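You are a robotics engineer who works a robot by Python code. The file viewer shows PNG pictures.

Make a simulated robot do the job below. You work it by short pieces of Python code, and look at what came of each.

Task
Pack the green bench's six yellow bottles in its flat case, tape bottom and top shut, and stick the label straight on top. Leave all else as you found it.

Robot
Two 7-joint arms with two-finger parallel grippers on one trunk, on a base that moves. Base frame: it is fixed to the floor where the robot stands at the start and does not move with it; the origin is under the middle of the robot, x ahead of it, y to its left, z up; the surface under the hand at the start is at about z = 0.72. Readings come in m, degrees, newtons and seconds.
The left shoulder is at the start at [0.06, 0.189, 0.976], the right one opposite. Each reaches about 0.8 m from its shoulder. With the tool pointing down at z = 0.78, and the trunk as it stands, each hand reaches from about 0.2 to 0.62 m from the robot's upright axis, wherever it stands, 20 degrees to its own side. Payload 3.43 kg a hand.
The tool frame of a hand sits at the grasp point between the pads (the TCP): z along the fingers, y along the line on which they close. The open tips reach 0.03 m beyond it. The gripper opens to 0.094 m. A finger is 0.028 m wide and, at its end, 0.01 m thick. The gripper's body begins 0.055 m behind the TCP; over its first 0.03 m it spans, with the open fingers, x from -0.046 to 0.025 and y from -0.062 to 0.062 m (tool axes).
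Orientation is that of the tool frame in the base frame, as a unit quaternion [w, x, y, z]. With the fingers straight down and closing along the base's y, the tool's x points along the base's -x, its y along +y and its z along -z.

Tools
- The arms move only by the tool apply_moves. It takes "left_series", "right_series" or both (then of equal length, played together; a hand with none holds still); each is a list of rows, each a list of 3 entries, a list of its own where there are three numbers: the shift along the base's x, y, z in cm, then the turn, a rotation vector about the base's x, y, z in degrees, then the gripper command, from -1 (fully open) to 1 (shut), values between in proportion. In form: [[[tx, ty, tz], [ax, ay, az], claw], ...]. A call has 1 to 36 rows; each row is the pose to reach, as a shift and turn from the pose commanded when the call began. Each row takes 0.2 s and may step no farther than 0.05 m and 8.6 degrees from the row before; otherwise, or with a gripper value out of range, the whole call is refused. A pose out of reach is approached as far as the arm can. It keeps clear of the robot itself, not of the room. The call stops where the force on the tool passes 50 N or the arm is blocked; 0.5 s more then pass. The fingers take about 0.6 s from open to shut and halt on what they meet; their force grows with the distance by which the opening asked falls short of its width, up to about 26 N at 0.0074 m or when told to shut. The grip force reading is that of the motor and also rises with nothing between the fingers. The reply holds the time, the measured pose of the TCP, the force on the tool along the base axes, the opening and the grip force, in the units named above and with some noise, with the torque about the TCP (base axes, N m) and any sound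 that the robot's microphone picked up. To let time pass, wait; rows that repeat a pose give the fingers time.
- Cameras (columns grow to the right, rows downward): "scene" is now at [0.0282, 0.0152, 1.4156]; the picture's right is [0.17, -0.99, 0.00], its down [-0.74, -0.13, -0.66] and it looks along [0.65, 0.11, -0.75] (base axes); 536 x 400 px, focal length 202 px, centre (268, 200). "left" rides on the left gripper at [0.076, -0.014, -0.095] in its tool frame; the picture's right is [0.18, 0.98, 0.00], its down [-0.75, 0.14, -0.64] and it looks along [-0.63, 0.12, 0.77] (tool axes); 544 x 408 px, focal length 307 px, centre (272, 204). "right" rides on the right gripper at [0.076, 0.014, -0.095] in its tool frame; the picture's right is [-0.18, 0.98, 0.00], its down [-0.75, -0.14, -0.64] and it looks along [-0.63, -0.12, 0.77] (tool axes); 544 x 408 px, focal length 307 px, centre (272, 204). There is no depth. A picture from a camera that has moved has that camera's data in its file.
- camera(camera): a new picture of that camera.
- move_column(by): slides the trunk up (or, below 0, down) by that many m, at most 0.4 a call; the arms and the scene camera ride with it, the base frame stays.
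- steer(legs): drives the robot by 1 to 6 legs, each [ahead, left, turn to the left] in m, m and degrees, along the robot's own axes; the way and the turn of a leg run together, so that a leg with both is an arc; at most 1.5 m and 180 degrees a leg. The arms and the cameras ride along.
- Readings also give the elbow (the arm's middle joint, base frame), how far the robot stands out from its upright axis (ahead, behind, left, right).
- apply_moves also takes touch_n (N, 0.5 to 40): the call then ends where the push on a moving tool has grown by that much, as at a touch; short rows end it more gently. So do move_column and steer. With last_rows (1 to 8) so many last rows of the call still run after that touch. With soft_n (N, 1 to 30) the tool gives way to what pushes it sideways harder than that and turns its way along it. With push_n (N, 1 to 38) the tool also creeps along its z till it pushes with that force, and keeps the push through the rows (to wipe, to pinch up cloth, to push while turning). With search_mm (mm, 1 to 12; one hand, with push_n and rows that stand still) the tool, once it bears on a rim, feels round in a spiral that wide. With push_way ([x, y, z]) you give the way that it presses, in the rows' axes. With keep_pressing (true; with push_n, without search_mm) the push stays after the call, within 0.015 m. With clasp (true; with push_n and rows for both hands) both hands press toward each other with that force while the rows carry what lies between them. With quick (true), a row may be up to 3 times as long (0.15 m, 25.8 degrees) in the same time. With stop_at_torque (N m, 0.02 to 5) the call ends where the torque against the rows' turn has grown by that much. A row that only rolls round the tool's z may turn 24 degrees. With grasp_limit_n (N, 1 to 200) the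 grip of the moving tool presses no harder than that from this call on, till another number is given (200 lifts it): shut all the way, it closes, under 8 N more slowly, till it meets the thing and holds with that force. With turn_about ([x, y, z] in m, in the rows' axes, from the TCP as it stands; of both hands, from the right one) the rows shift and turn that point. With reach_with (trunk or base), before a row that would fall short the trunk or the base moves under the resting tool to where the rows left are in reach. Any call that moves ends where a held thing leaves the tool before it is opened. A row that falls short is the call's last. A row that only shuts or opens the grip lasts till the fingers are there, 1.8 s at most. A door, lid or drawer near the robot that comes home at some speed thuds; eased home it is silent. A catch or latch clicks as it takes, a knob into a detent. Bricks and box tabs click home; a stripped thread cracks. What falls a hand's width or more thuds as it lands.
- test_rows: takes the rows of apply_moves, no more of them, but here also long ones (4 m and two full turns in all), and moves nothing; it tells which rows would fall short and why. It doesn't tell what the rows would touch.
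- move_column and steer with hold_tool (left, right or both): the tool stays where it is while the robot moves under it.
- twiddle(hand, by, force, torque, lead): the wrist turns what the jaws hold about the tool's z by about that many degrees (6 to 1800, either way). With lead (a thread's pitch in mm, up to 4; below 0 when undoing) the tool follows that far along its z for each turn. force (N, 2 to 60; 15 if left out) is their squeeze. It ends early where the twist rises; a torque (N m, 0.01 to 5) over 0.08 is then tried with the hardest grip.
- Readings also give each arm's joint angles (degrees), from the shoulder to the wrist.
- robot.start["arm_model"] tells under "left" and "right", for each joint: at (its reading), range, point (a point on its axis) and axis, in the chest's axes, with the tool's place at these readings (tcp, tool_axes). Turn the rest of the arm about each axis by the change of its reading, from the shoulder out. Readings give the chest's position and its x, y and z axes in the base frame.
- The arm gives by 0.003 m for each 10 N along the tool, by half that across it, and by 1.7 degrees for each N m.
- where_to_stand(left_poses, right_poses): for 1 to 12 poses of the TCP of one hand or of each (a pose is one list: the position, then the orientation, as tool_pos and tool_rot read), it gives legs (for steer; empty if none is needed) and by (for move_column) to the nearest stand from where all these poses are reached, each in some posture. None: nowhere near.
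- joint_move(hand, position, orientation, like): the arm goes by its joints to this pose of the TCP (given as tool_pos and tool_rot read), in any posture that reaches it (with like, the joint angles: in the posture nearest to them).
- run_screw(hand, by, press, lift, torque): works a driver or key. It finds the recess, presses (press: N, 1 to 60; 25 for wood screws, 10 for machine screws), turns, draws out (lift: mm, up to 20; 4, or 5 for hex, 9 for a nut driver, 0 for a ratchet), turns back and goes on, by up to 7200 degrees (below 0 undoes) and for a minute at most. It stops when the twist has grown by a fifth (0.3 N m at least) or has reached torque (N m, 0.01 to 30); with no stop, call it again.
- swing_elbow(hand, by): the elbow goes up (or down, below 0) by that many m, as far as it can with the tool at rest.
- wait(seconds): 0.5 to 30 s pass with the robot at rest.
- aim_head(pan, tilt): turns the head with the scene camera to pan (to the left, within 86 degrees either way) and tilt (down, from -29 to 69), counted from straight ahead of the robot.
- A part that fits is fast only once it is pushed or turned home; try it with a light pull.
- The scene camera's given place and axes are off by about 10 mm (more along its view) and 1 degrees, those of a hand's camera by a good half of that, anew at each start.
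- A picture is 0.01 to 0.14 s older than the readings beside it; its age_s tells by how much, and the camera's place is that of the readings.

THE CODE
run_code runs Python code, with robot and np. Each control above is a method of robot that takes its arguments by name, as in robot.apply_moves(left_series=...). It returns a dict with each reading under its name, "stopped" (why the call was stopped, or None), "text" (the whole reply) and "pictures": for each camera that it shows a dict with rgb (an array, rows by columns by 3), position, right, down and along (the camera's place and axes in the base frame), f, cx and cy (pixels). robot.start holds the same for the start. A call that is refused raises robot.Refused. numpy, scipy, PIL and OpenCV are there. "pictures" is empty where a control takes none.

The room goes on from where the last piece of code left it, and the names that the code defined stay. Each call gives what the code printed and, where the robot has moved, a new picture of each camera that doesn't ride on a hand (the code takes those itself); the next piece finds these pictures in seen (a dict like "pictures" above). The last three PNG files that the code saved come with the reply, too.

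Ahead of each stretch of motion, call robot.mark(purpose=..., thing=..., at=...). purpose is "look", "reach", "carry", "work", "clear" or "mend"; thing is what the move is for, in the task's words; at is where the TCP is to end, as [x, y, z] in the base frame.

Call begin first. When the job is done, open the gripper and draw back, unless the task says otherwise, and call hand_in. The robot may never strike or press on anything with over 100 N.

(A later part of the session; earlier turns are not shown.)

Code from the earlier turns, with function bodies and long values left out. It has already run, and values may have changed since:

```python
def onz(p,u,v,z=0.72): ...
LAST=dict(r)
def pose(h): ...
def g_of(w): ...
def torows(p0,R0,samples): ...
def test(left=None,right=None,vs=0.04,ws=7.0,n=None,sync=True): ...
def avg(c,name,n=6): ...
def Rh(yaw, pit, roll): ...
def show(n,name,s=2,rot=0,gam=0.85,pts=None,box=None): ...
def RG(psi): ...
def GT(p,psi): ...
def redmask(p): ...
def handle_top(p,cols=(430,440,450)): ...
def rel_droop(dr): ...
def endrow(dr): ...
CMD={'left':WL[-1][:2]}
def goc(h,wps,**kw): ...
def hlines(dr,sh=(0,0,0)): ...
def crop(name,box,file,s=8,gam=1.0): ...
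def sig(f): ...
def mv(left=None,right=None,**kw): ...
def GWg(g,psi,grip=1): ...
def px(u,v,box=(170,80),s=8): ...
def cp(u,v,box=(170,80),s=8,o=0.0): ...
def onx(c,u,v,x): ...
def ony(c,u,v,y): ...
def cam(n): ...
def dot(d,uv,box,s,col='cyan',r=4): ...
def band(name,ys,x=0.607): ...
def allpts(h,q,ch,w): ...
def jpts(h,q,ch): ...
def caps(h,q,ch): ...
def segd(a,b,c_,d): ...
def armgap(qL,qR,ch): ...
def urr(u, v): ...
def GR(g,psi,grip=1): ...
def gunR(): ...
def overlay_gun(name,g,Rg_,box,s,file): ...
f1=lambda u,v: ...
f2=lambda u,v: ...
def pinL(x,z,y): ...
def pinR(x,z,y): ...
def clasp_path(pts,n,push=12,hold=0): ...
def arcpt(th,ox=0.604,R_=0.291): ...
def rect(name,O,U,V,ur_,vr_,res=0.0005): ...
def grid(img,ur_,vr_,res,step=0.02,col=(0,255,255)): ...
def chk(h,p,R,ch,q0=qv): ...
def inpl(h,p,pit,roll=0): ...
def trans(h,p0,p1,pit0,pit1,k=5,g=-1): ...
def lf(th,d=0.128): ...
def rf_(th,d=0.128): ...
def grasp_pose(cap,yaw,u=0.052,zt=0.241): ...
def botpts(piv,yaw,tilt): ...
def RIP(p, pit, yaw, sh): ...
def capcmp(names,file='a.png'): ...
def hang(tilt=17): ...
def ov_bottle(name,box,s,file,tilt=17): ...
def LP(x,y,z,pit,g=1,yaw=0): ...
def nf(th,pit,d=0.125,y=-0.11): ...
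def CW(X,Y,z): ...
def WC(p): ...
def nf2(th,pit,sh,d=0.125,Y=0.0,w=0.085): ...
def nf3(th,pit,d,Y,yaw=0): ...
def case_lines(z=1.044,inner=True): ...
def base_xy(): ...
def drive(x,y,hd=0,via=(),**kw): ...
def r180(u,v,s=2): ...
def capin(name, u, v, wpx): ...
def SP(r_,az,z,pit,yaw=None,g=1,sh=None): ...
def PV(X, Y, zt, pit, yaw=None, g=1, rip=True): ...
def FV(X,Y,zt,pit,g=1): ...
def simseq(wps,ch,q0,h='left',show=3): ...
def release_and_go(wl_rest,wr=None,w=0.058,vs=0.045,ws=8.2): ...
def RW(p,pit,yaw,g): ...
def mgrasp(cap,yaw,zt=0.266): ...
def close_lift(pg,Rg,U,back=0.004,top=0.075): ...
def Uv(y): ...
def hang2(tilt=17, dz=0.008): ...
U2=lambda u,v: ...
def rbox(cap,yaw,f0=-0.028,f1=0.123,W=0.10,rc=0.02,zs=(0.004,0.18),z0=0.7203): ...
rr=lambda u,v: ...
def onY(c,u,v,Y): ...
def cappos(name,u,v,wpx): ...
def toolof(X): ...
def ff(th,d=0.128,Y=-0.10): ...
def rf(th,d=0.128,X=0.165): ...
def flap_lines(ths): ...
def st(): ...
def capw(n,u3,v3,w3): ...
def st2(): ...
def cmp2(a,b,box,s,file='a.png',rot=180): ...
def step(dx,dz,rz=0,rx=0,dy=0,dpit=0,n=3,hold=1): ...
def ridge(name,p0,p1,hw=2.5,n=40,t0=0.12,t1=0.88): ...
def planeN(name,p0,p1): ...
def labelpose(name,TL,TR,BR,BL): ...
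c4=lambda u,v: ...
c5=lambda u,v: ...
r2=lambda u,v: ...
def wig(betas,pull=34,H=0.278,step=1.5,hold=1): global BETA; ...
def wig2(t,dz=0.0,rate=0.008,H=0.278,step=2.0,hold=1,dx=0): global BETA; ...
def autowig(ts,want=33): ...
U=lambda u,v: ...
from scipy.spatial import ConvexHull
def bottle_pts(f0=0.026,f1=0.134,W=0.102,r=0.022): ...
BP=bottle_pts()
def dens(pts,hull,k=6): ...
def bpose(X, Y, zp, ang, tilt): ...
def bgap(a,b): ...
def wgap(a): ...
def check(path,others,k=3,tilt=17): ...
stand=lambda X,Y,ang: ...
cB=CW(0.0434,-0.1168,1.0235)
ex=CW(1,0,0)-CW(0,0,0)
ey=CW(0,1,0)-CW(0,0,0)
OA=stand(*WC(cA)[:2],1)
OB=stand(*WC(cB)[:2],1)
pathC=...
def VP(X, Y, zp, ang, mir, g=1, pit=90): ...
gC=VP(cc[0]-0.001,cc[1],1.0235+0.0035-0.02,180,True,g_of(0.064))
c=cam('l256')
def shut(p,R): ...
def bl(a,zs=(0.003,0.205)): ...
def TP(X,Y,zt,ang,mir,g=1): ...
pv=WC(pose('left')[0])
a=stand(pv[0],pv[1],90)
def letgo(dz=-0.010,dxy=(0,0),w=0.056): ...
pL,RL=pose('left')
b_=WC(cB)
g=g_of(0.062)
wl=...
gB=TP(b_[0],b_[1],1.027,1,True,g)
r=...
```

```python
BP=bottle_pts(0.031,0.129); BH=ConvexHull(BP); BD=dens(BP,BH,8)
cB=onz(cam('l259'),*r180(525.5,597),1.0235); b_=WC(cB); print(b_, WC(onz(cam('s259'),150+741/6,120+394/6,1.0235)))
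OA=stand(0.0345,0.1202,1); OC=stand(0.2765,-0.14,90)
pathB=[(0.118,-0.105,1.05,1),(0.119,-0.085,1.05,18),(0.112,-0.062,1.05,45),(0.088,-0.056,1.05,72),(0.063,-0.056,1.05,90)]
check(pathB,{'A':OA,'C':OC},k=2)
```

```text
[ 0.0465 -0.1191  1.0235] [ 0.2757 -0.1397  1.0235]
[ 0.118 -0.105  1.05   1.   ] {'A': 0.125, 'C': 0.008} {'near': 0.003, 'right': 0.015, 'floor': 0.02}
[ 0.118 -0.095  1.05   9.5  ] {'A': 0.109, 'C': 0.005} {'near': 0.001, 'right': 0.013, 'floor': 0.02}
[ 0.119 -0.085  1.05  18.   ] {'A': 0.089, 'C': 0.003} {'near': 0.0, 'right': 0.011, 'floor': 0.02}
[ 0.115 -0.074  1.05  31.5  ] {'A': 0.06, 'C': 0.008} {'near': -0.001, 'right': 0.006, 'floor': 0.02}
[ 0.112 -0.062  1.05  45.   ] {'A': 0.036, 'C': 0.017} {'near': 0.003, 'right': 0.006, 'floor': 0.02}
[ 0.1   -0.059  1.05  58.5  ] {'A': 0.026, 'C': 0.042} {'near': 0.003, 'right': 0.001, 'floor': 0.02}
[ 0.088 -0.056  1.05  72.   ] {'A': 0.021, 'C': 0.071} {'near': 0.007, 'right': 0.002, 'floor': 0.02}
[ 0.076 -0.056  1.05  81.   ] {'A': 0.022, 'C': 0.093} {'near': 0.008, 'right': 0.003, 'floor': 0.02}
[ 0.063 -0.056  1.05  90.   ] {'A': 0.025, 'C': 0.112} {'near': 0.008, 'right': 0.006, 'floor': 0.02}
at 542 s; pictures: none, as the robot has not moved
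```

```python
pathB=[(0.119,-0.105,1.10,1),(0.124,-0.08,1.115,18),(0.118,-0.055,1.115,45),(0.092,-0.048,1.10,72),(0.064,-0.052,1.07,90)]
check(pathB,{'A':OA,'C':OC},k=2)
gB=TP(b_[0],b_[1],1.0268,1,True,g_of(0.062))
wl1=[VP(0.056,-0.118,1.028,1,True),VP(0.085,-0.113,1.06,1,True),VP(*pathB[0],True)]
wl2=[VP(*v,True) for v in pathB[1:]]
r=test(left=[gB]+wl1+wl2+[TP(0.055,-0.14,1.03,90,True)])
if 'every row' in r['text']:
    r=mv(left=[gB],vs=0.02); avg('left','l260',3); show('l260','c.png',2,rot=180,pts=[cB]+[[CW(b_[0]+u,b_[1]+s*0.013+u*0.017,0.975+u*0.4) for u in (0.03,0.06)] for s in (-1,1)])
```

```text
[ 0.119 -0.105  1.1    1.   ] {'A': 0.125, 'C': 0.021} {'near': 0.004, 'right': 0.015}
[ 0.122 -0.092  1.108  9.5  ] {'A': 0.107, 'C': 0.018} {'near': 0.004, 'right': 0.015}
[ 0.124 -0.08   1.115 18.   ] {'A': 0.087, 'C': 0.016} {'near': 0.005, 'right': 0.016}
[ 0.121 -0.068  1.115 31.5  ] {'A': 0.062, 'C': 0.018} {'near': 0.005, 'right': 0.012}
[ 0.118 -0.055  1.115 45.   ] {'A': 0.042, 'C': 0.024} {'near': 0.009, 'right': 0.013}
[ 0.105 -0.052  1.108 58.5  ] {'A': 0.034, 'C': 0.044} {'near': 0.008, 'right': 0.009}
[ 0.092 -0.048  1.1   72.   ] {'A': 0.028, 'C': 0.07} {'near': 0.011, 'right': 0.01}
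[ 0.078 -0.05   1.085 81.   ] {'A': 0.027, 'C': 0.092} {'near': 0.01, 'right': 0.009}
[ 0.064 -0.052  1.07  90.   ] {'A': 0.027, 'C': 0.111} {'near': 0.009, 'right': 0.01}
21 rows: every row is in reach
t 542.9 stopped: None
left pos [ 0.4328 -0.1041  1.0257] z [-0.002  0.    -1.   ] y [-0.14 -0.99  0.  ] F [-0.6, -0.7, -0.7] T [-0.01, -0.04, -0.03] w 0.0623 gf 0.0 q [-32.6, 33.7, 63.0, 79.9, 1.8, 3.4, -157.0]
  | left joints allow a turn about the tool's z of: [180.0, -360.0]
  | robot x, y, heading: [0.1212, -0.1297, -0.4]
  | chest position: [0.126, -0.1335, 1.4197]
  | stops so far: 1, the hardest at 66 N
at 543 s; pictures: scene, c.png
```

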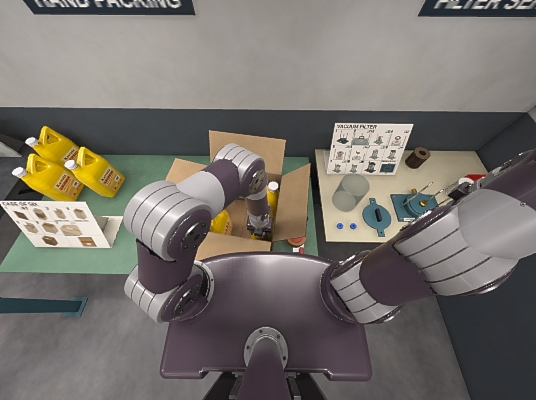

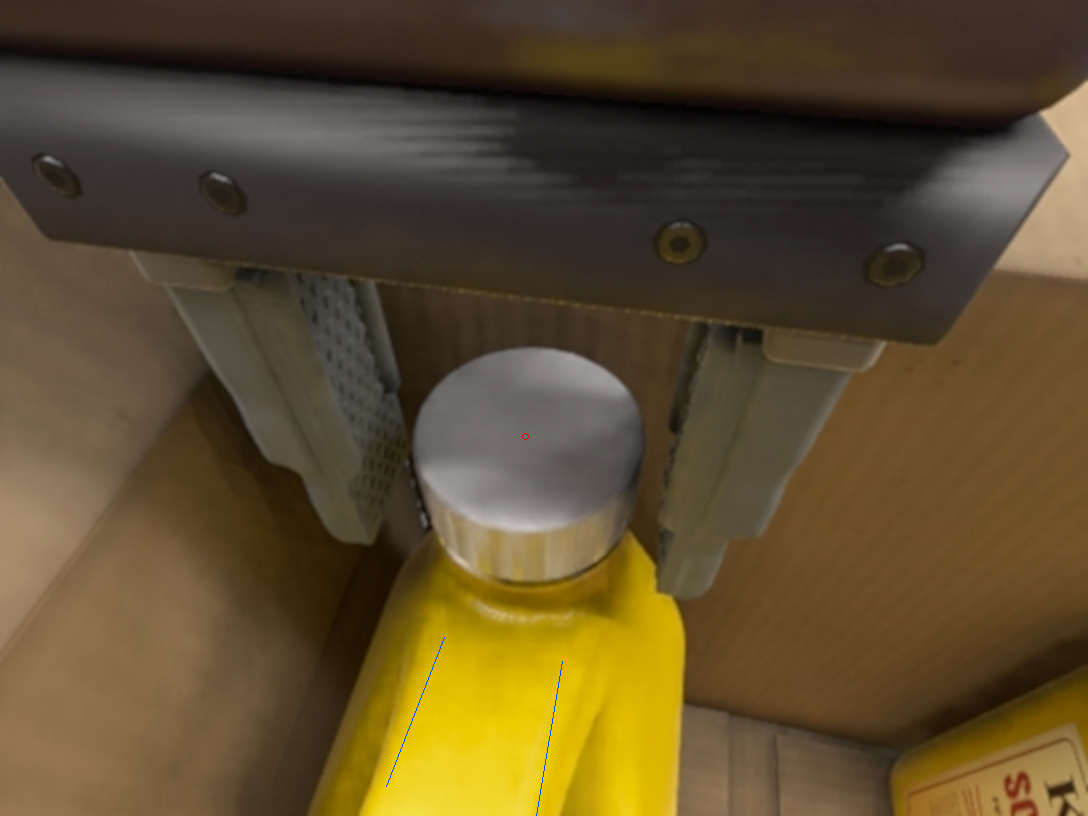

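```python
shut(gB[0]+ey*0.0015+[0,0,0.002],gB[1])
robot.mark(purpose='carry',thing='yellow bottle',at=list(TP(0.055,-0.14,1.03,90,True)[0].round(3)))
r=mv(left=wl1,vs=0.013,quiet=True); st()
if r['stopped'] is None and r['left_ft_force'][2]<-27:
    r=mv(left=wl2,vs=0.014,ws=6,hold=1,quiet=True); st(); print(LAST['left_joint angles'])
avg('left','l261',3); avg('scene','s261',4)
pv=WC(pose('left')[0]); a=bpose(pv[0],pv[1],pv[2]-0.024,90,17)
show('l261','c.png',2,rot=180,pts=case_lines()+bl(a)); show('s261','a.png',6,pts=case_lines()+bl(a)+bl(OA)+bl(OC),box=(150,120,330,280))
```

```text
t 544.0 None TCP [ 0.0478 -0.1197  1.0261] F [-0.6  0.6 -1.2] T [-0.12, 0.01, 0.0] w 0.0455 26.0
t 546.6 None TCP [ 0.1209 -0.1054  1.1197] F [ -0.5   1.4 -29.9] T [0.1, 0.05, 0.02] w 0.0449 24.2
t 551.0 None TCP [ 0.0657 -0.0534  1.0898] F [ -0.5  -0.5 -31.5] T [-0.04, 0.0, 0.0] w 0.0449 23.7
[-19.4, 19.6, 62.1, 90.4, -0.4, 7.7, -79.0]
at 551 s; pictures: scene, c.png, a.png
```

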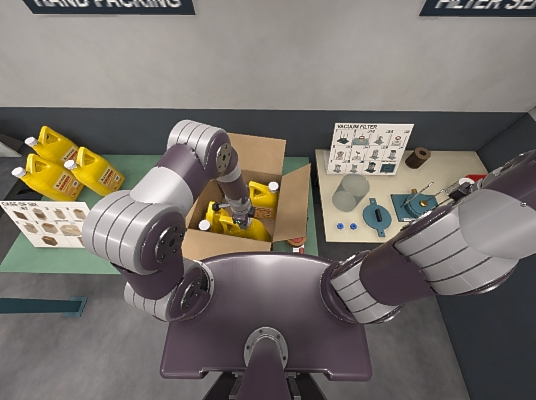

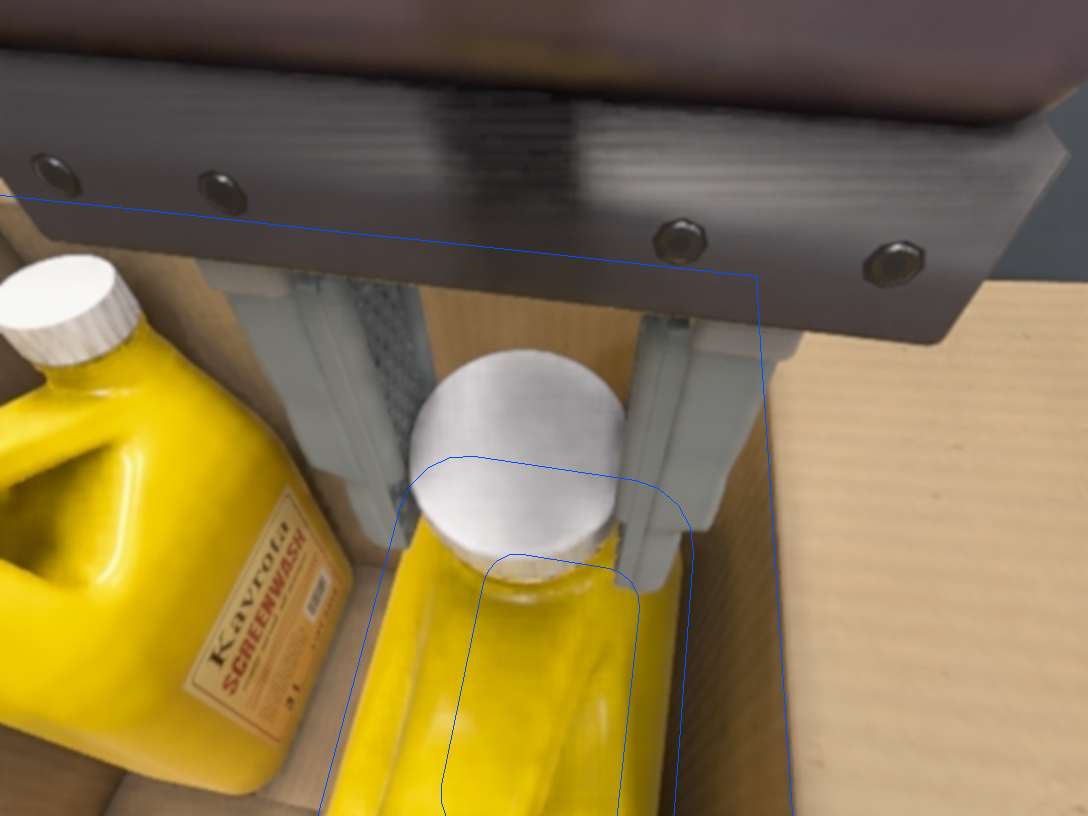

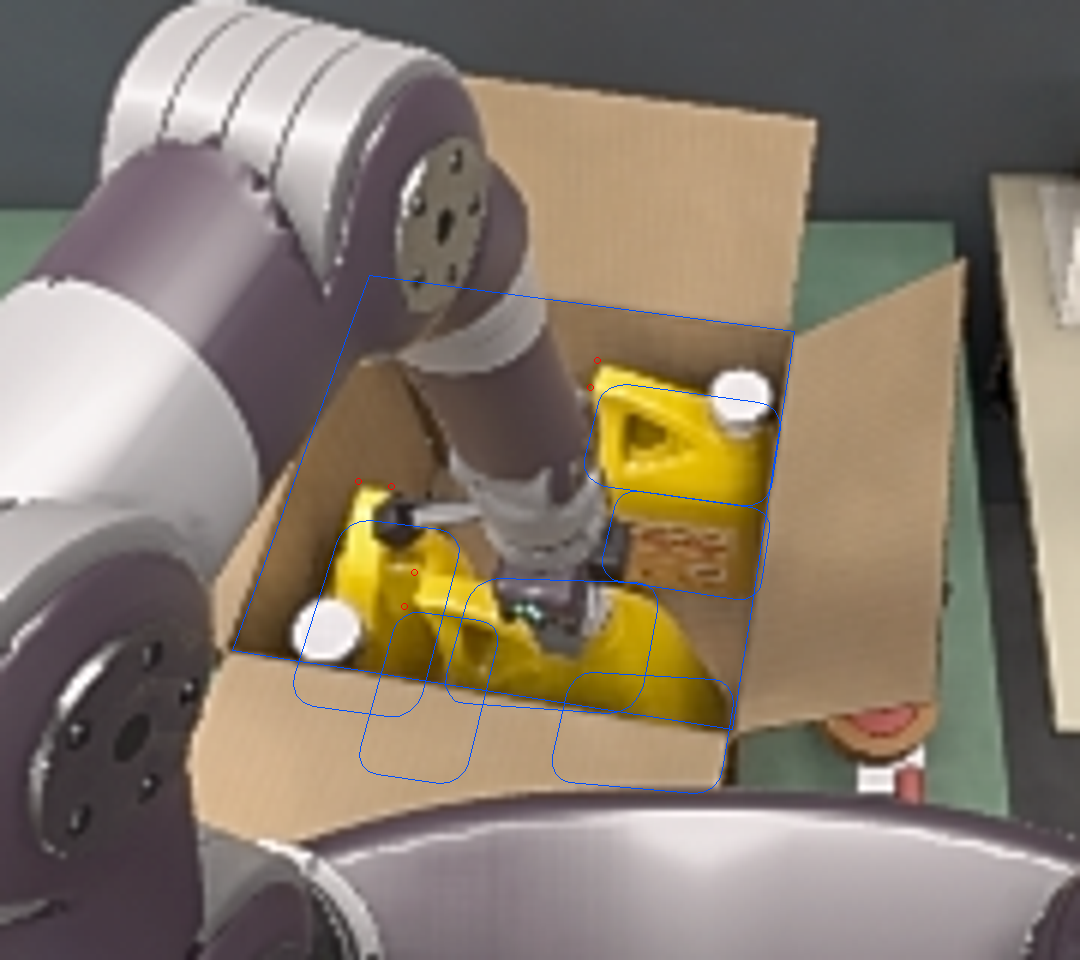

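```python
wl=[TP(0.055,-0.062,1.072,90,True),TP(0.052,-0.10,1.059,90,True),TP(0.051,-0.138,1.043,90,True)]
r=test(left=wl+[TP(0.051,-0.138,1.018,90,True)],vs=0.011)
if 'every row' in r['text']:
    r=mv(left=wl,vs=0.011,hold=1,quiet=True); st()
    r=mv(left=[TP(0.051,-0.138,1.018,90,True)],n=5,touch_n=20,quiet=True); st()
    avg('left','l262',3); pv=WC(pose('left')[0]); a=stand(pv[0],pv[1],90); show('l262','c.png',2,rot=180,pts=case_lines()+bl(a)+bl(OC))
```

```text
12 rows: every row is in reach
t 553.5 None TCP [ 0.0526 -0.137   1.0414] F [ -0.5   4.8 -29.6] T [0.15, -0.08, 0.16] w 0.0449 24.6
t 555.0 stopped in row 5 (left hand): the force on the tool changed by as much as was asked; the commanded pose now lies on the row's line, as far along as the tool got TCP [ 0.0516 -0.1382  1.0335] F [  1.    5.5 -28.9] T [-0.04, -0.05, 0.1] w 0.0449 24.0
at 555 s; pictures: scene, c.png
```

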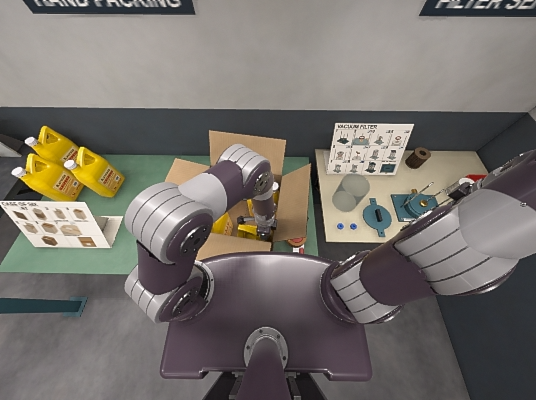

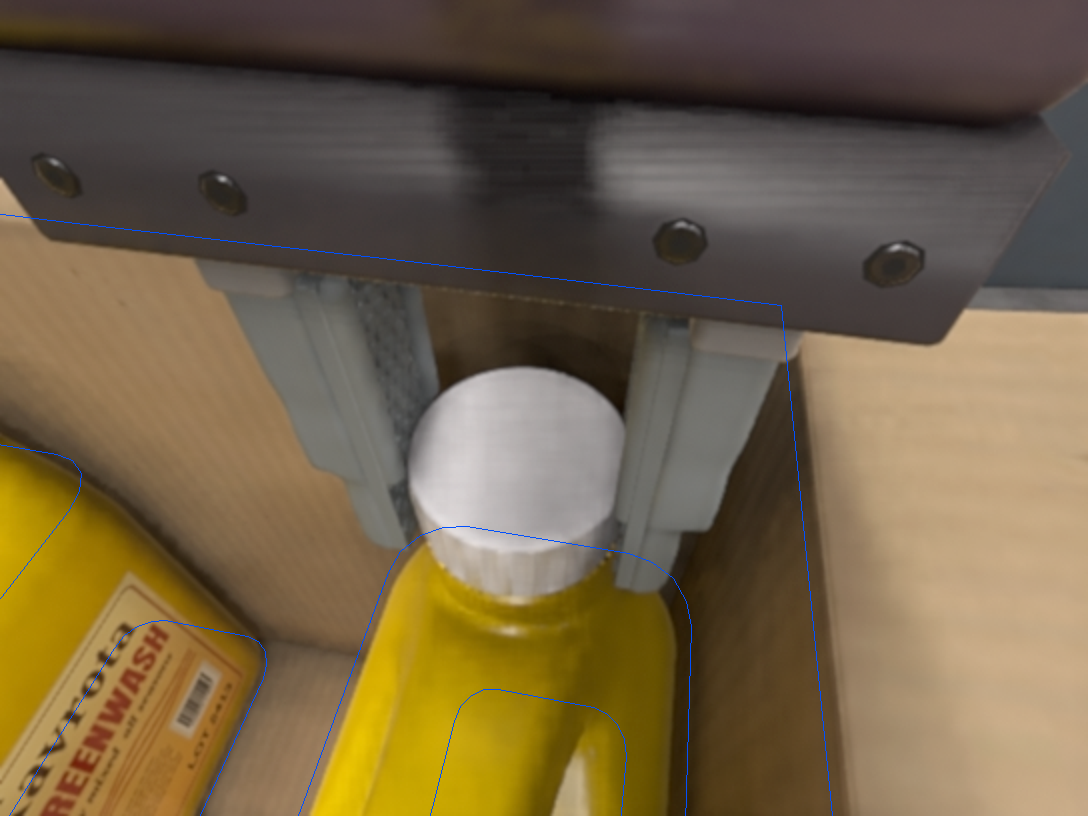

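```python
robot.mark(purpose='clear',thing='yellow bottle',at=list(CW(0.055,-0.13,1.09).round(3)))
letgo(dxy=(0.0005,0.002)); OB=stand(0.0516,-0.138,90)
pL,RL=pose('left'); g=g_of(0.062)
wl=[(pL+[0,0,0.04],RL,g_of(0.056)),TP(0.056,-0.10,1.10,-75,False,g),TP(0.05,0.01,1.115,-35,False,g),TP(0.0345,0.12,1.10,1,False,g)]
gA=TP(0.0345,0.12,1.028,1,False,g)
pathA=[(0.119,0.112,1.10,1),(0.126,0.09,1.115,-18),(0.135,0.066,1.115,-45),(0.145,0.057,1.115,-72),(0.15,0.056,1.105,-90)]
check(pathA,{'B':OB,'C':OC},k=2)
r=test(left=wl+[gA]+[VP(*v,False) for v in pathA]+[TP(0.14,0.14,1.07,-90,False),TP(0.052,0.142,1.03,-90,False)])
if 'every row' in r['text']:
    robot.mark(purpose='reach',thing='yellow bottle',at=list(gA[0].round(3)))
    r=mv(left=wl,vs=0.035); avg('left','l263',3); avg('scene','s263',6)
    show('l263','c.png',2,rot=180,pts=case_lines()+[CW(0.0345,0.12,1.0235)]+bl(OA)); show('s263','a.png',6,pts=case_lines()+bl(OC)+bl(OB),box=(150,120,330,280))
```

```text
t 556.1 None TCP [ 0.0539 -0.1369  1.0236] F [ 0.3 -0.2 -0.1] T [-0.01, -0.02, -0.01] w 0.0565 0.0
[0.119 0.112 1.1   1.   ] {'B': 0.068, 'C': 0.09} {'near': 0.004, 'left': 0.012}
[ 0.122  0.101  1.108 -8.5  ] {'B': 0.064, 'C': 0.073} {'near': 0.005, 'left': 0.012}
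[  0.126   0.09    1.115 -18.   ] {'B': 0.056, 'C': 0.062} {'near': 0.007, 'left': 0.009}
[  0.13    0.078   1.115 -31.5  ] {'B': 0.046, 'C': 0.055} {'near': 0.014, 'left': 0.005}
[  0.135   0.066   1.115 -45.   ] {'B': 0.034, 'C': 0.044} {'near': 0.026, 'left': 0.005}
[  0.14    0.062   1.115 -58.5  ] {'B': 0.026, 'C': 0.034} {'left': 0.002}
[  0.145   0.057   1.115 -72.   ] {'B': 0.016, 'C': 0.029} {'left': 0.004}
[  0.148   0.056   1.11  -81.   ] {'B': 0.01, 'C': 0.028} {'left': 0.006}
[  0.15    0.056   1.105 -90.   ] {'B': 0.005, 'C': 0.03} {'left': 0.01}
37 rows: every row is in reach
t 559.7 stopped: None
left pos [0.4543 0.135  1.1014] z [ 0.002 -0.004 -1.   ] y [ 0.146  0.989 -0.004] F [0.4, -0.5, -0.4] T [0.03, 0.01, 0.04] w 0.0626 gf 0.1 q [16.9, 18.5, 58.0, 96.7, 1.9, 6.8, -26.9]
  | left joints allow a turn about the tool's z of: [140.0, -360.0]
  | robot x, y, heading: [0.1212, -0.1297, -0.4]
  | chest position: [0.1258, -0.1323, 1.4157]
  | stops so far: 1, the hardest at 66 N
at 560 s; pictures: scene, c.png, a.png
```

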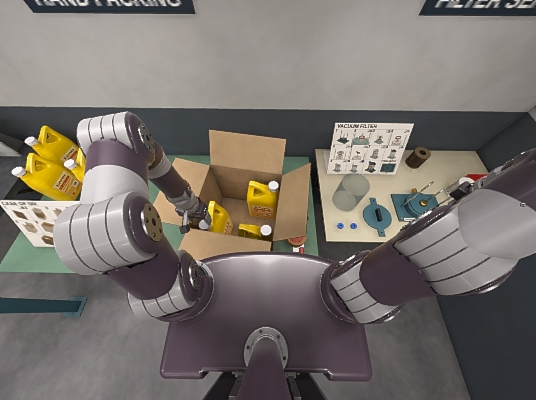

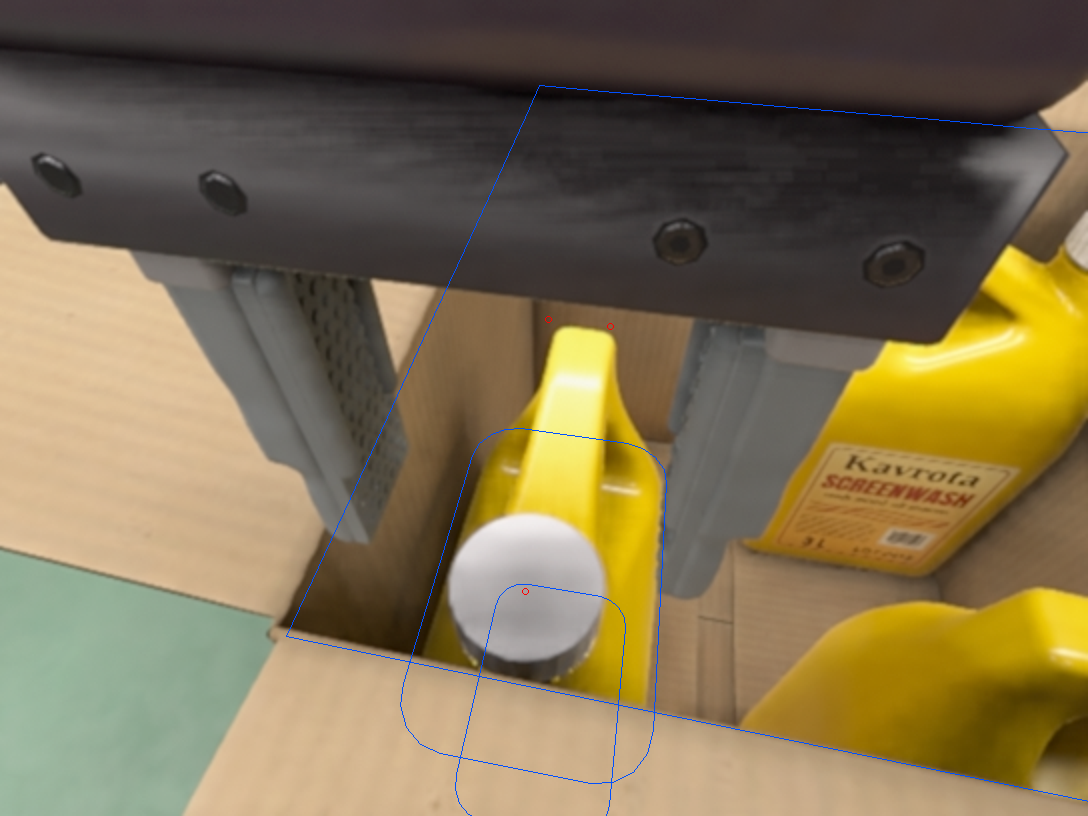

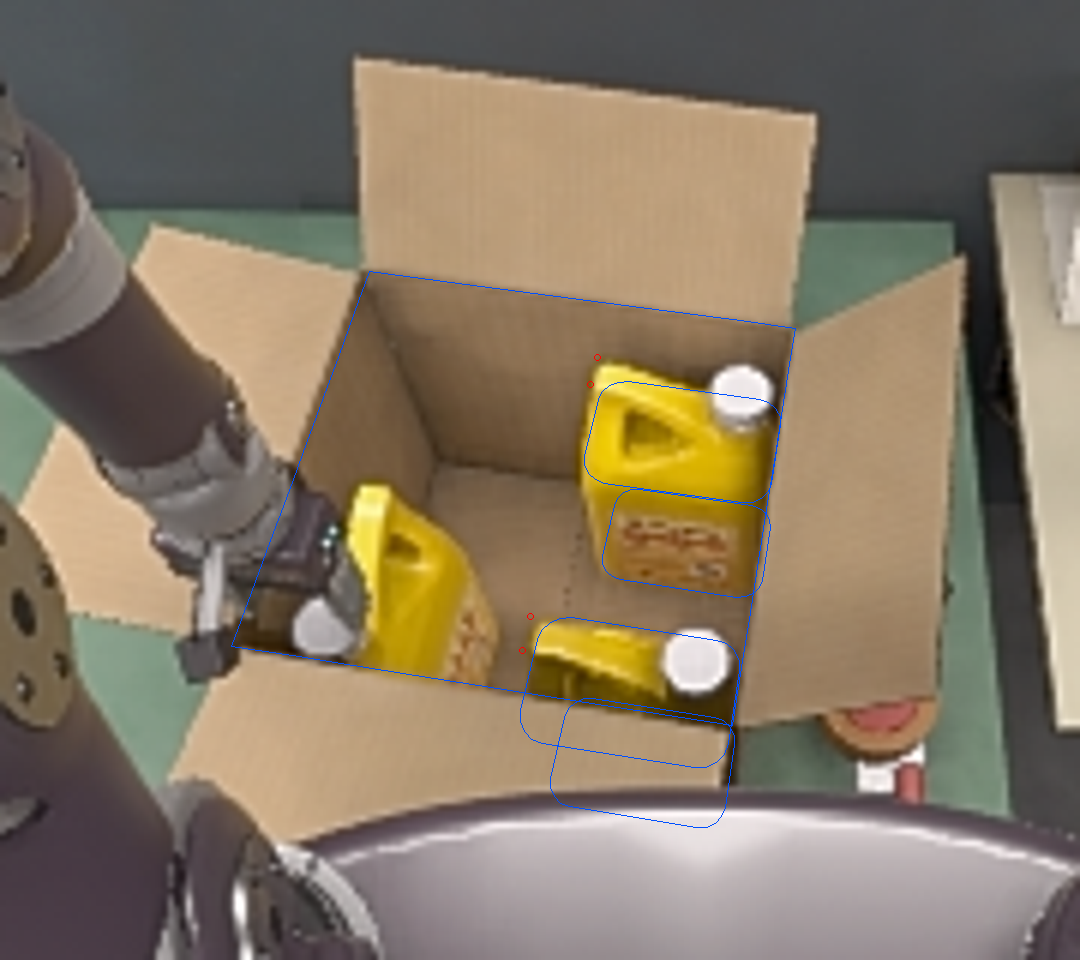

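```python
c=cam('l263'); a_=WC(onz(c,*r180(527,587),1.0235)); ap=WC(onz(c,*r180(584,335),1.0225)); angA=np.degrees(np.arctan2(ap[1]-a_[1],ap[0]-a_[0])); print(a_,angA)
gA=TP(a_[0],a_[1],1.0278,angA,False,g_of(0.062))
pathA=[(0.119,0.112,1.10,angA),(0.127,0.09,1.115,-18),(0.139,0.066,1.115,-45),(0.154,0.06,1.115,-72),(0.163,0.064,1.11,-90)]
r=mv(left=[gA],vs=0.02,quiet=True); st(); avg('left','l264',2)
shut(gA[0],gA[1])
robot.mark(purpose='carry',thing='yellow bottle',at=list(TP(0.052,0.142,1.03,-90,False)[0].round(3)))
r=mv(left=[VP(0.046,0.12,1.028,angA,False),VP(0.08,0.116,1.06,angA,False),VP(*pathA[0],False)],vs=0.013,quiet=True); st()
if r['stopped'] is None and r['left_ft_force'][2]<-27:
    r=mv(left=[VP(*v,False) for v in pathA[1:]]+[VP(0.16,0.105,1.105,-90,False),VP(0.15,0.139,1.10,-90,False)],vs=0.014,ws=6,hold=1,quiet=True); st(); print(LAST['left_joint angles'])
avg('left','l265',3); avg('scene','s265',4)
pv=WC(pose('left')[0]); a=bpose(pv[0],pv[1],pv[2]-0.024,-90,1)
show('l265','c.png',2,rot=180,pts=case_lines()+bl(a)); show('s265','a.png',6,pts=case_lines()+bl(a)+bl(OB)+bl(OC),box=(150,120,330,280)); capcmp(['l264','l265'],'b.png')
```

```text
[0.0358 0.1198 1.0235] -0.22742276109931733
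t 561.6 None TCP [0.0353 0.1194 1.0274] F [ 0.5  0.4 -0.4] T [-0.02, -0.02, -0.02] w 0.0626 0.0
t 563.2 None TCP [0.0353 0.1196 1.0279] F [-0.6 -0.1  1.4] T [-0.01, -0.02, 0.04] w 0.0449 26.0
t 566.4 None TCP [0.1179 0.1125 1.1211] F [ -1.1   0.2 -30.1] T [0.0, 0.12, 0.0] w 0.0447 25.2
t 571.4 None TCP [0.1495 0.138  1.1214] F [  1.1  -5.5 -28.8] T [-0.1, -0.18, 0.1] w 0.0446 24.4
[11.9, 28.6, 50.0, 74.9, 0.1, 26.2, -110.7]
at 571 s; pictures: scene, c.png, a.png, b.png
```

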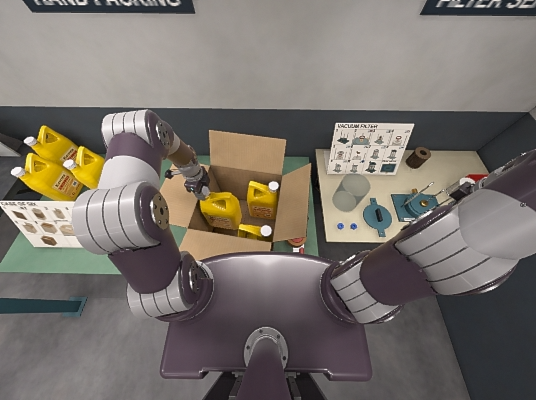

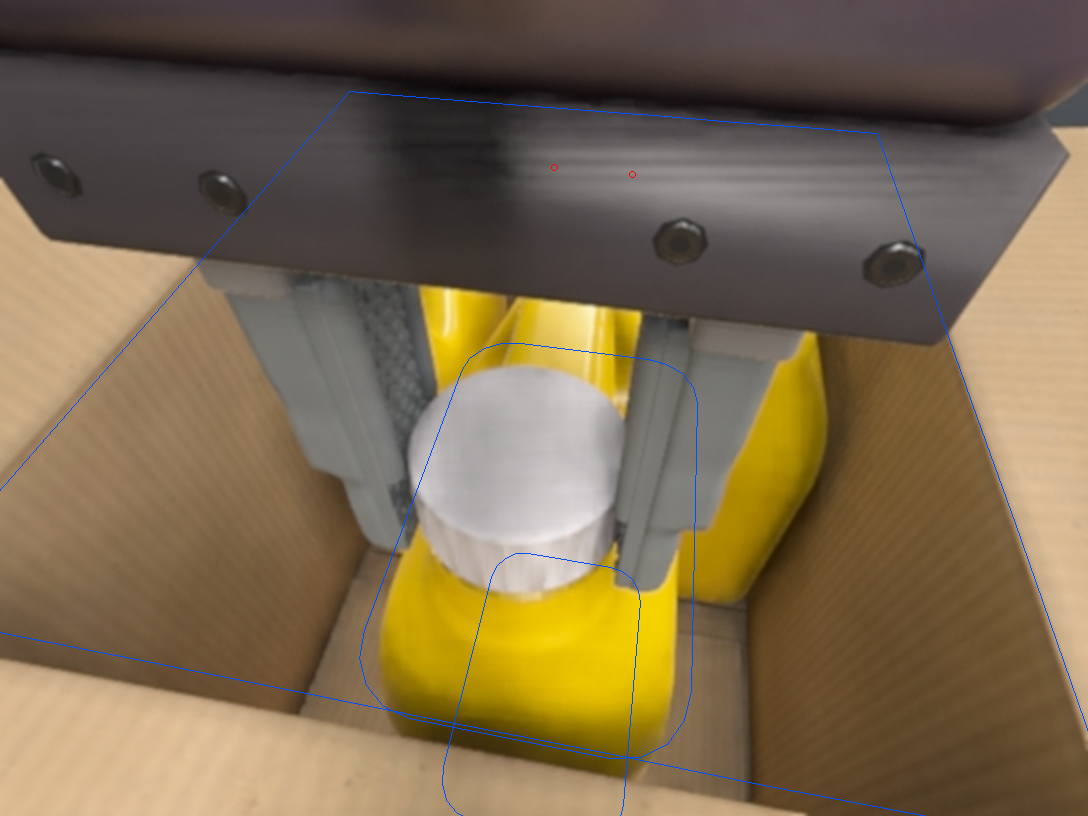

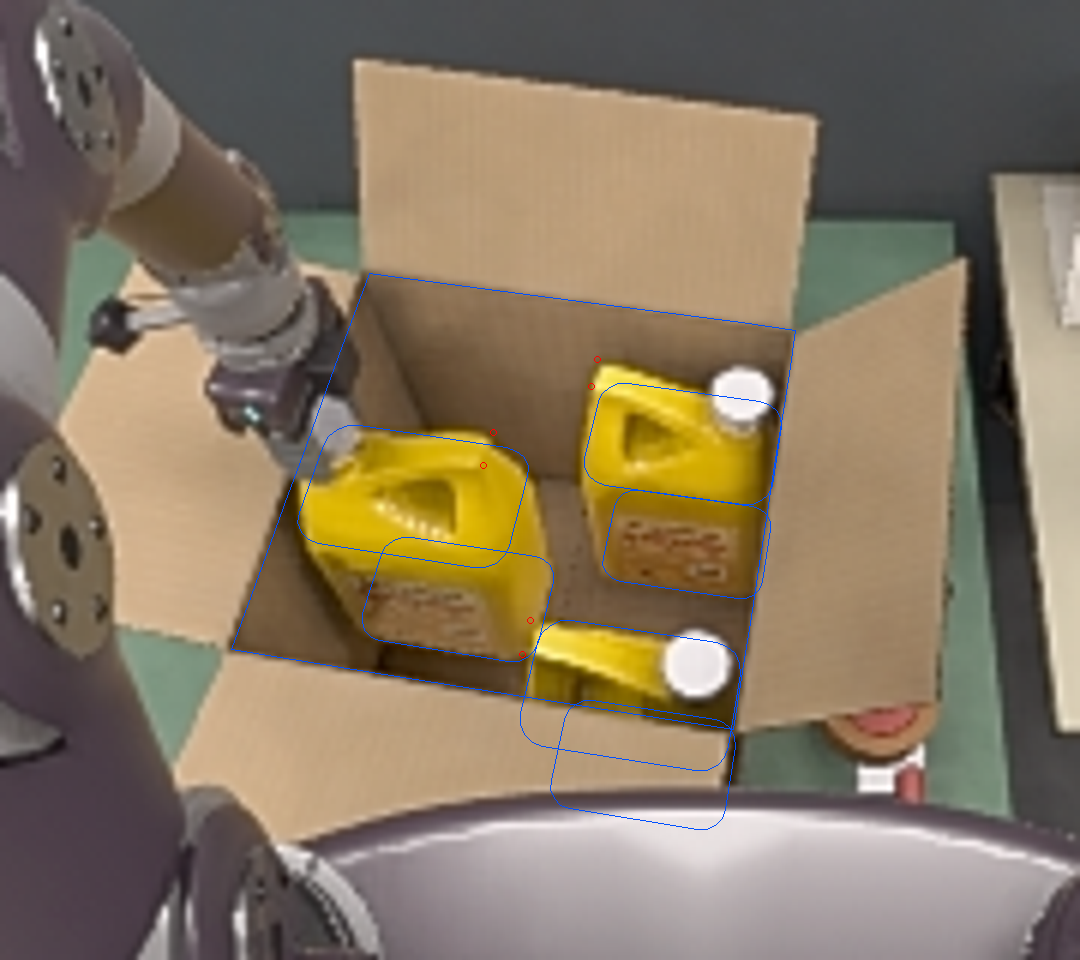

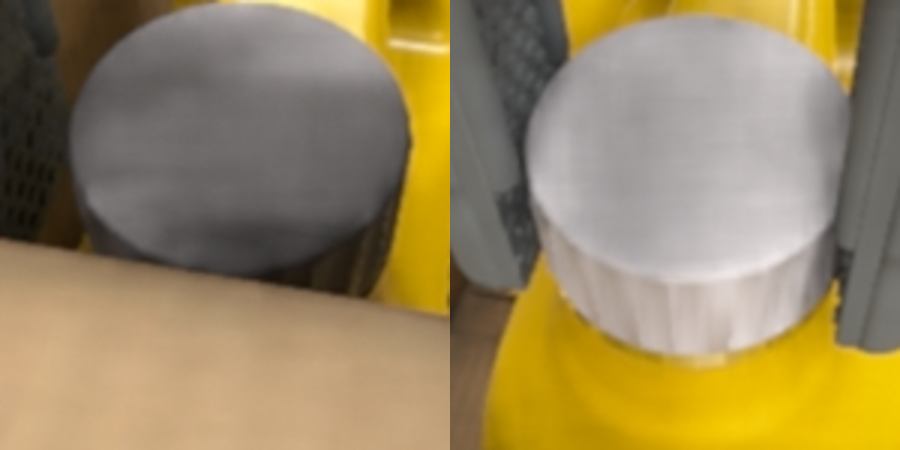

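```python
r=mv(left=[TP(0.10,0.141,1.118,-90,False),TP(0.056,0.141,1.105,-90,False),TP(0.0525,0.141,1.085,-90,False),TP(0.0525,0.141,1.046,-90,False)],vs=0.013,quiet=True); st()
r=mv(left=[TP(0.0525,0.141,1.018,-90,False)],n=6,touch_n=20,quiet=True); st()
avg('left','l266',3); pv=WC(pose('left')[0]); a=stand(pv[0],pv[1],-90); show('l266','c.png',2,rot=180,pts=case_lines()+bl(a)+bl(OC))
```

```text
t 574.2 None TCP [0.0539 0.1407 1.047 ] F [  1.8  -5.5 -30.2] T [-0.12, -0.09, 0.07] w 0.0446 25.3
t 575.9 stopped in row 6 (left hand): the force on the tool changed by as much as was asked; the commanded pose now lies on the row's line, as far along as the tool got TCP [0.0551 0.1423 1.0333] F [  1.1  -3.9 -28.6] T [0.03, -0.05, 0.07] w 0.0446 24.9
at 576 s; pictures: scene, c.png
```

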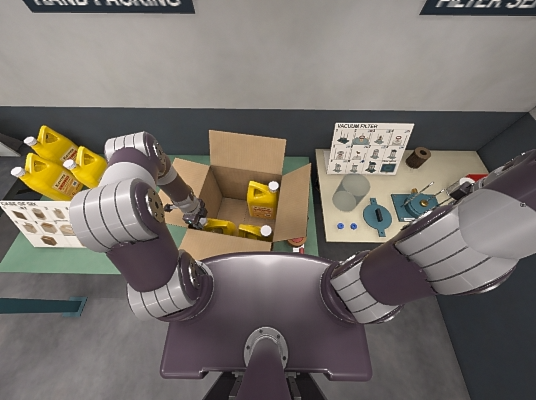

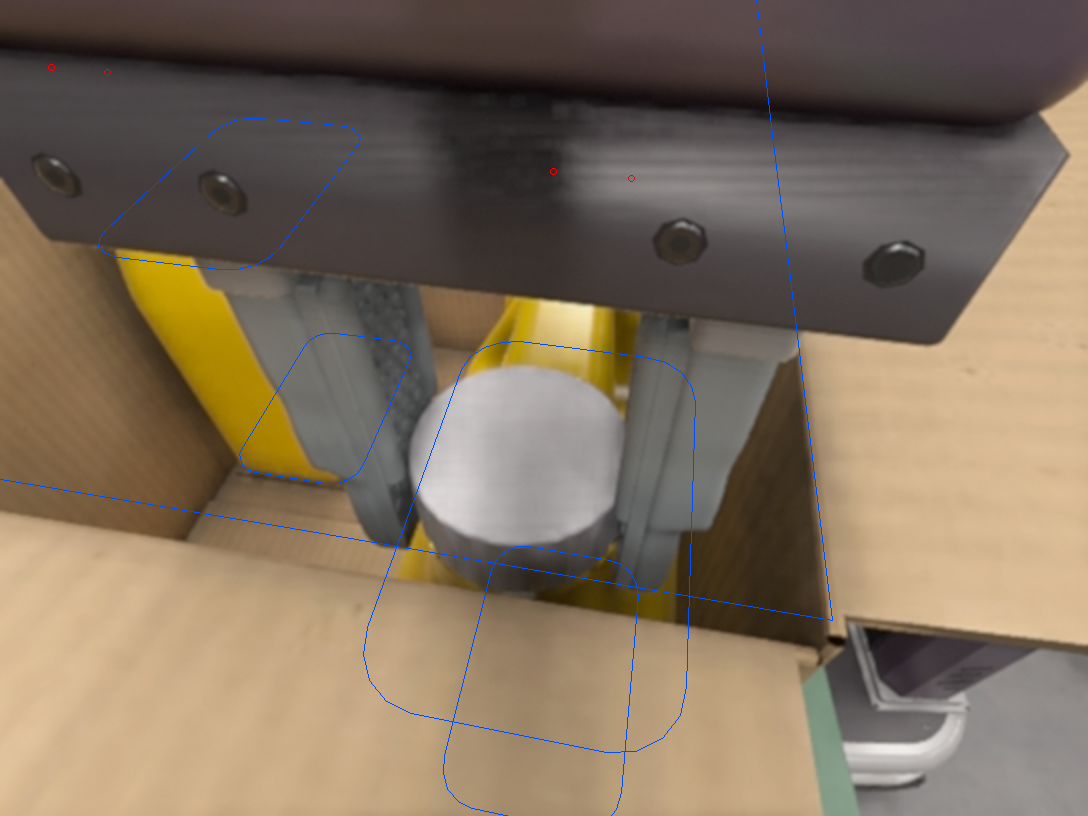

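```python
robot.mark(purpose='clear',thing='yellow bottle',at=list(CW(0.055,0.14,1.10).round(3)))
letgo(dxy=(0.0,-0.001)); OA=stand(0.055,0.1423,-90)
pL,RL=pose('left'); g=g_of(0.066)
wl=[(pL+[0,0,0.045],RL,g_of(0.056)),(pL+[0.01,0.005,0.10],Rh(-70,90,0),g),SP(0.37,22,1.17,90,0,g),SP(0.45,27,1.18,90,88,g),SP(0.518,30,1.18,90,175,g)]
r=test(left=wl,vs=0.04,ws=15)
if 'every row' in r['text']:
    robot.mark(purpose='reach',thing='yellow bottle',at=[0.787,0.876,1.18])
    r=mv(left=wl,vs=0.04,ws=15,hold=1,quick=True); avg('scene','s267',4); show('s267','a.png',6,pts=case_lines()+bl(OC)+bl(OB)+bl(OA),box=(150,120,330,280))
    if r['stopped'] is None:
        r=drive(0.275,0.428); avg('left','l268',4); avg('scene','s268',4)
        show('l268','c.png',2,gam=0.8,pts=[[0.787,0.876,1.016]]); show('s268','b.png',4,pts=[[0.787,0.876,1.016]],box=(40,100,400,310))
```

```text
t 577.7 None TCP [0.054  0.1421 1.0254] F [ 0.5  0.2 -0.3] T [-0.05, -0.01, 0.02] w 0.0564 0.0
20 rows: left hand would fall short: row 14, 15, 16, 17, 18, 19, 20 (row 14: joint 7 at its end (1 is at the shoulder); short by 0.005 m and 119.0 degrees; another posture of the arm reaches the last pose; with reach_with the robot looks for a place from which the rows are in reach)
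at 578 s; pictures: scene
```

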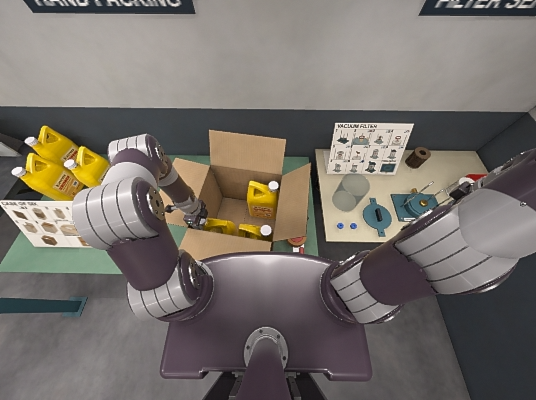

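```python
_torows=torows
def torows(p0,R0,S):
    rows=_torows(p0,R0,S); prev=np.zeros(3)
    for row in rows:
        v=np.array(row[1],float); n=np.linalg.norm(v)
        if n>1e-6:
            c=[v*(1+360*k/n) for k in (-1,0,1)]; v=min(c,key=lambda x:np.linalg.norm(x-prev))
        row[1]=[float(x) for x in v]; prev=v
    return rows
r=test(left=wl,vs=0.04,ws=15)
if 'every row' in r['text']:
    robot.mark(purpose='reach',thing='yellow bottle',at=[0.787,0.876,1.18])
    r=mv(left=wl,vs=0.04,ws=15,hold=1,quick=True); avg('scene','s267',4); show('s267','a.png',6,pts=case_lines()+bl(OC)+bl(OB)+bl(OA),box=(150,120,330,280))
    if r['stopped'] is None:
        r=drive(0.275,0.428); avg('left','l268',4); avg('scene','s268',4)
        show('l268','c.png',2,gam=0.8,pts=[[0.787,0.876,1.016]]); show('s268','b.png',4,pts=[[0.787,0.876,1.016]],box=(40,100,400,310))
```

```text
20 rows: every row is in reach
t 582.2 stopped: None
left pos [0.6361 0.316  1.1812] z [-0.002 -0.008 -1.   ] y [-0.086 -0.996  0.008] F [0.1, 0.1, -0.8] T [-0.02, 0.0, -0.01] w 0.0658 gf 0.0 q [30.3, 49.7, 26.3, 51.9, 0.5, 52.4, 144.7]
  | left joints allow a turn about the tool's z of: [310.0, -20.0]
  | robot x, y, heading: [0.1212, -0.1297, -0.4]
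  | chest position: [0.1274, -0.1321, 1.4162]
  | stops so far: 1, the hardest at 66 N
t 585.6 stopped: None
left pos [0.7793 0.874  1.1814] z [-0.    -0.004 -1.   ] y [-0.084 -0.996  0.004] F [0.2, -1.0, -0.6] T [0.01, -0.02, -0.03] w 0.0658 gf 0.0 q [30.3, 49.5, 26.3, 52.1, 0.5, 52.3, 144.4]
right pos [ 0.5359 -0.0863  1.3129] z [ 0.025 -0.046 -0.999] y [-0.649  0.759 -0.052] F [-0.1, -0.6, 0.3] T [0.0, -0.04, 0.01] w 0.0941 gf 0.0 q [58.2, 22.1, 2.9, 112.1, -0.1, 39.7, -98.4]
  | robot x, y, heading: [0.2733, 0.4263, 0.3]
  | chest position: [0.2751, 0.4239, 1.4175]
  | stops so far: 1, the hardest at 66 N
at 586 s; pictures: scene, a.png, c.png, b.png
```

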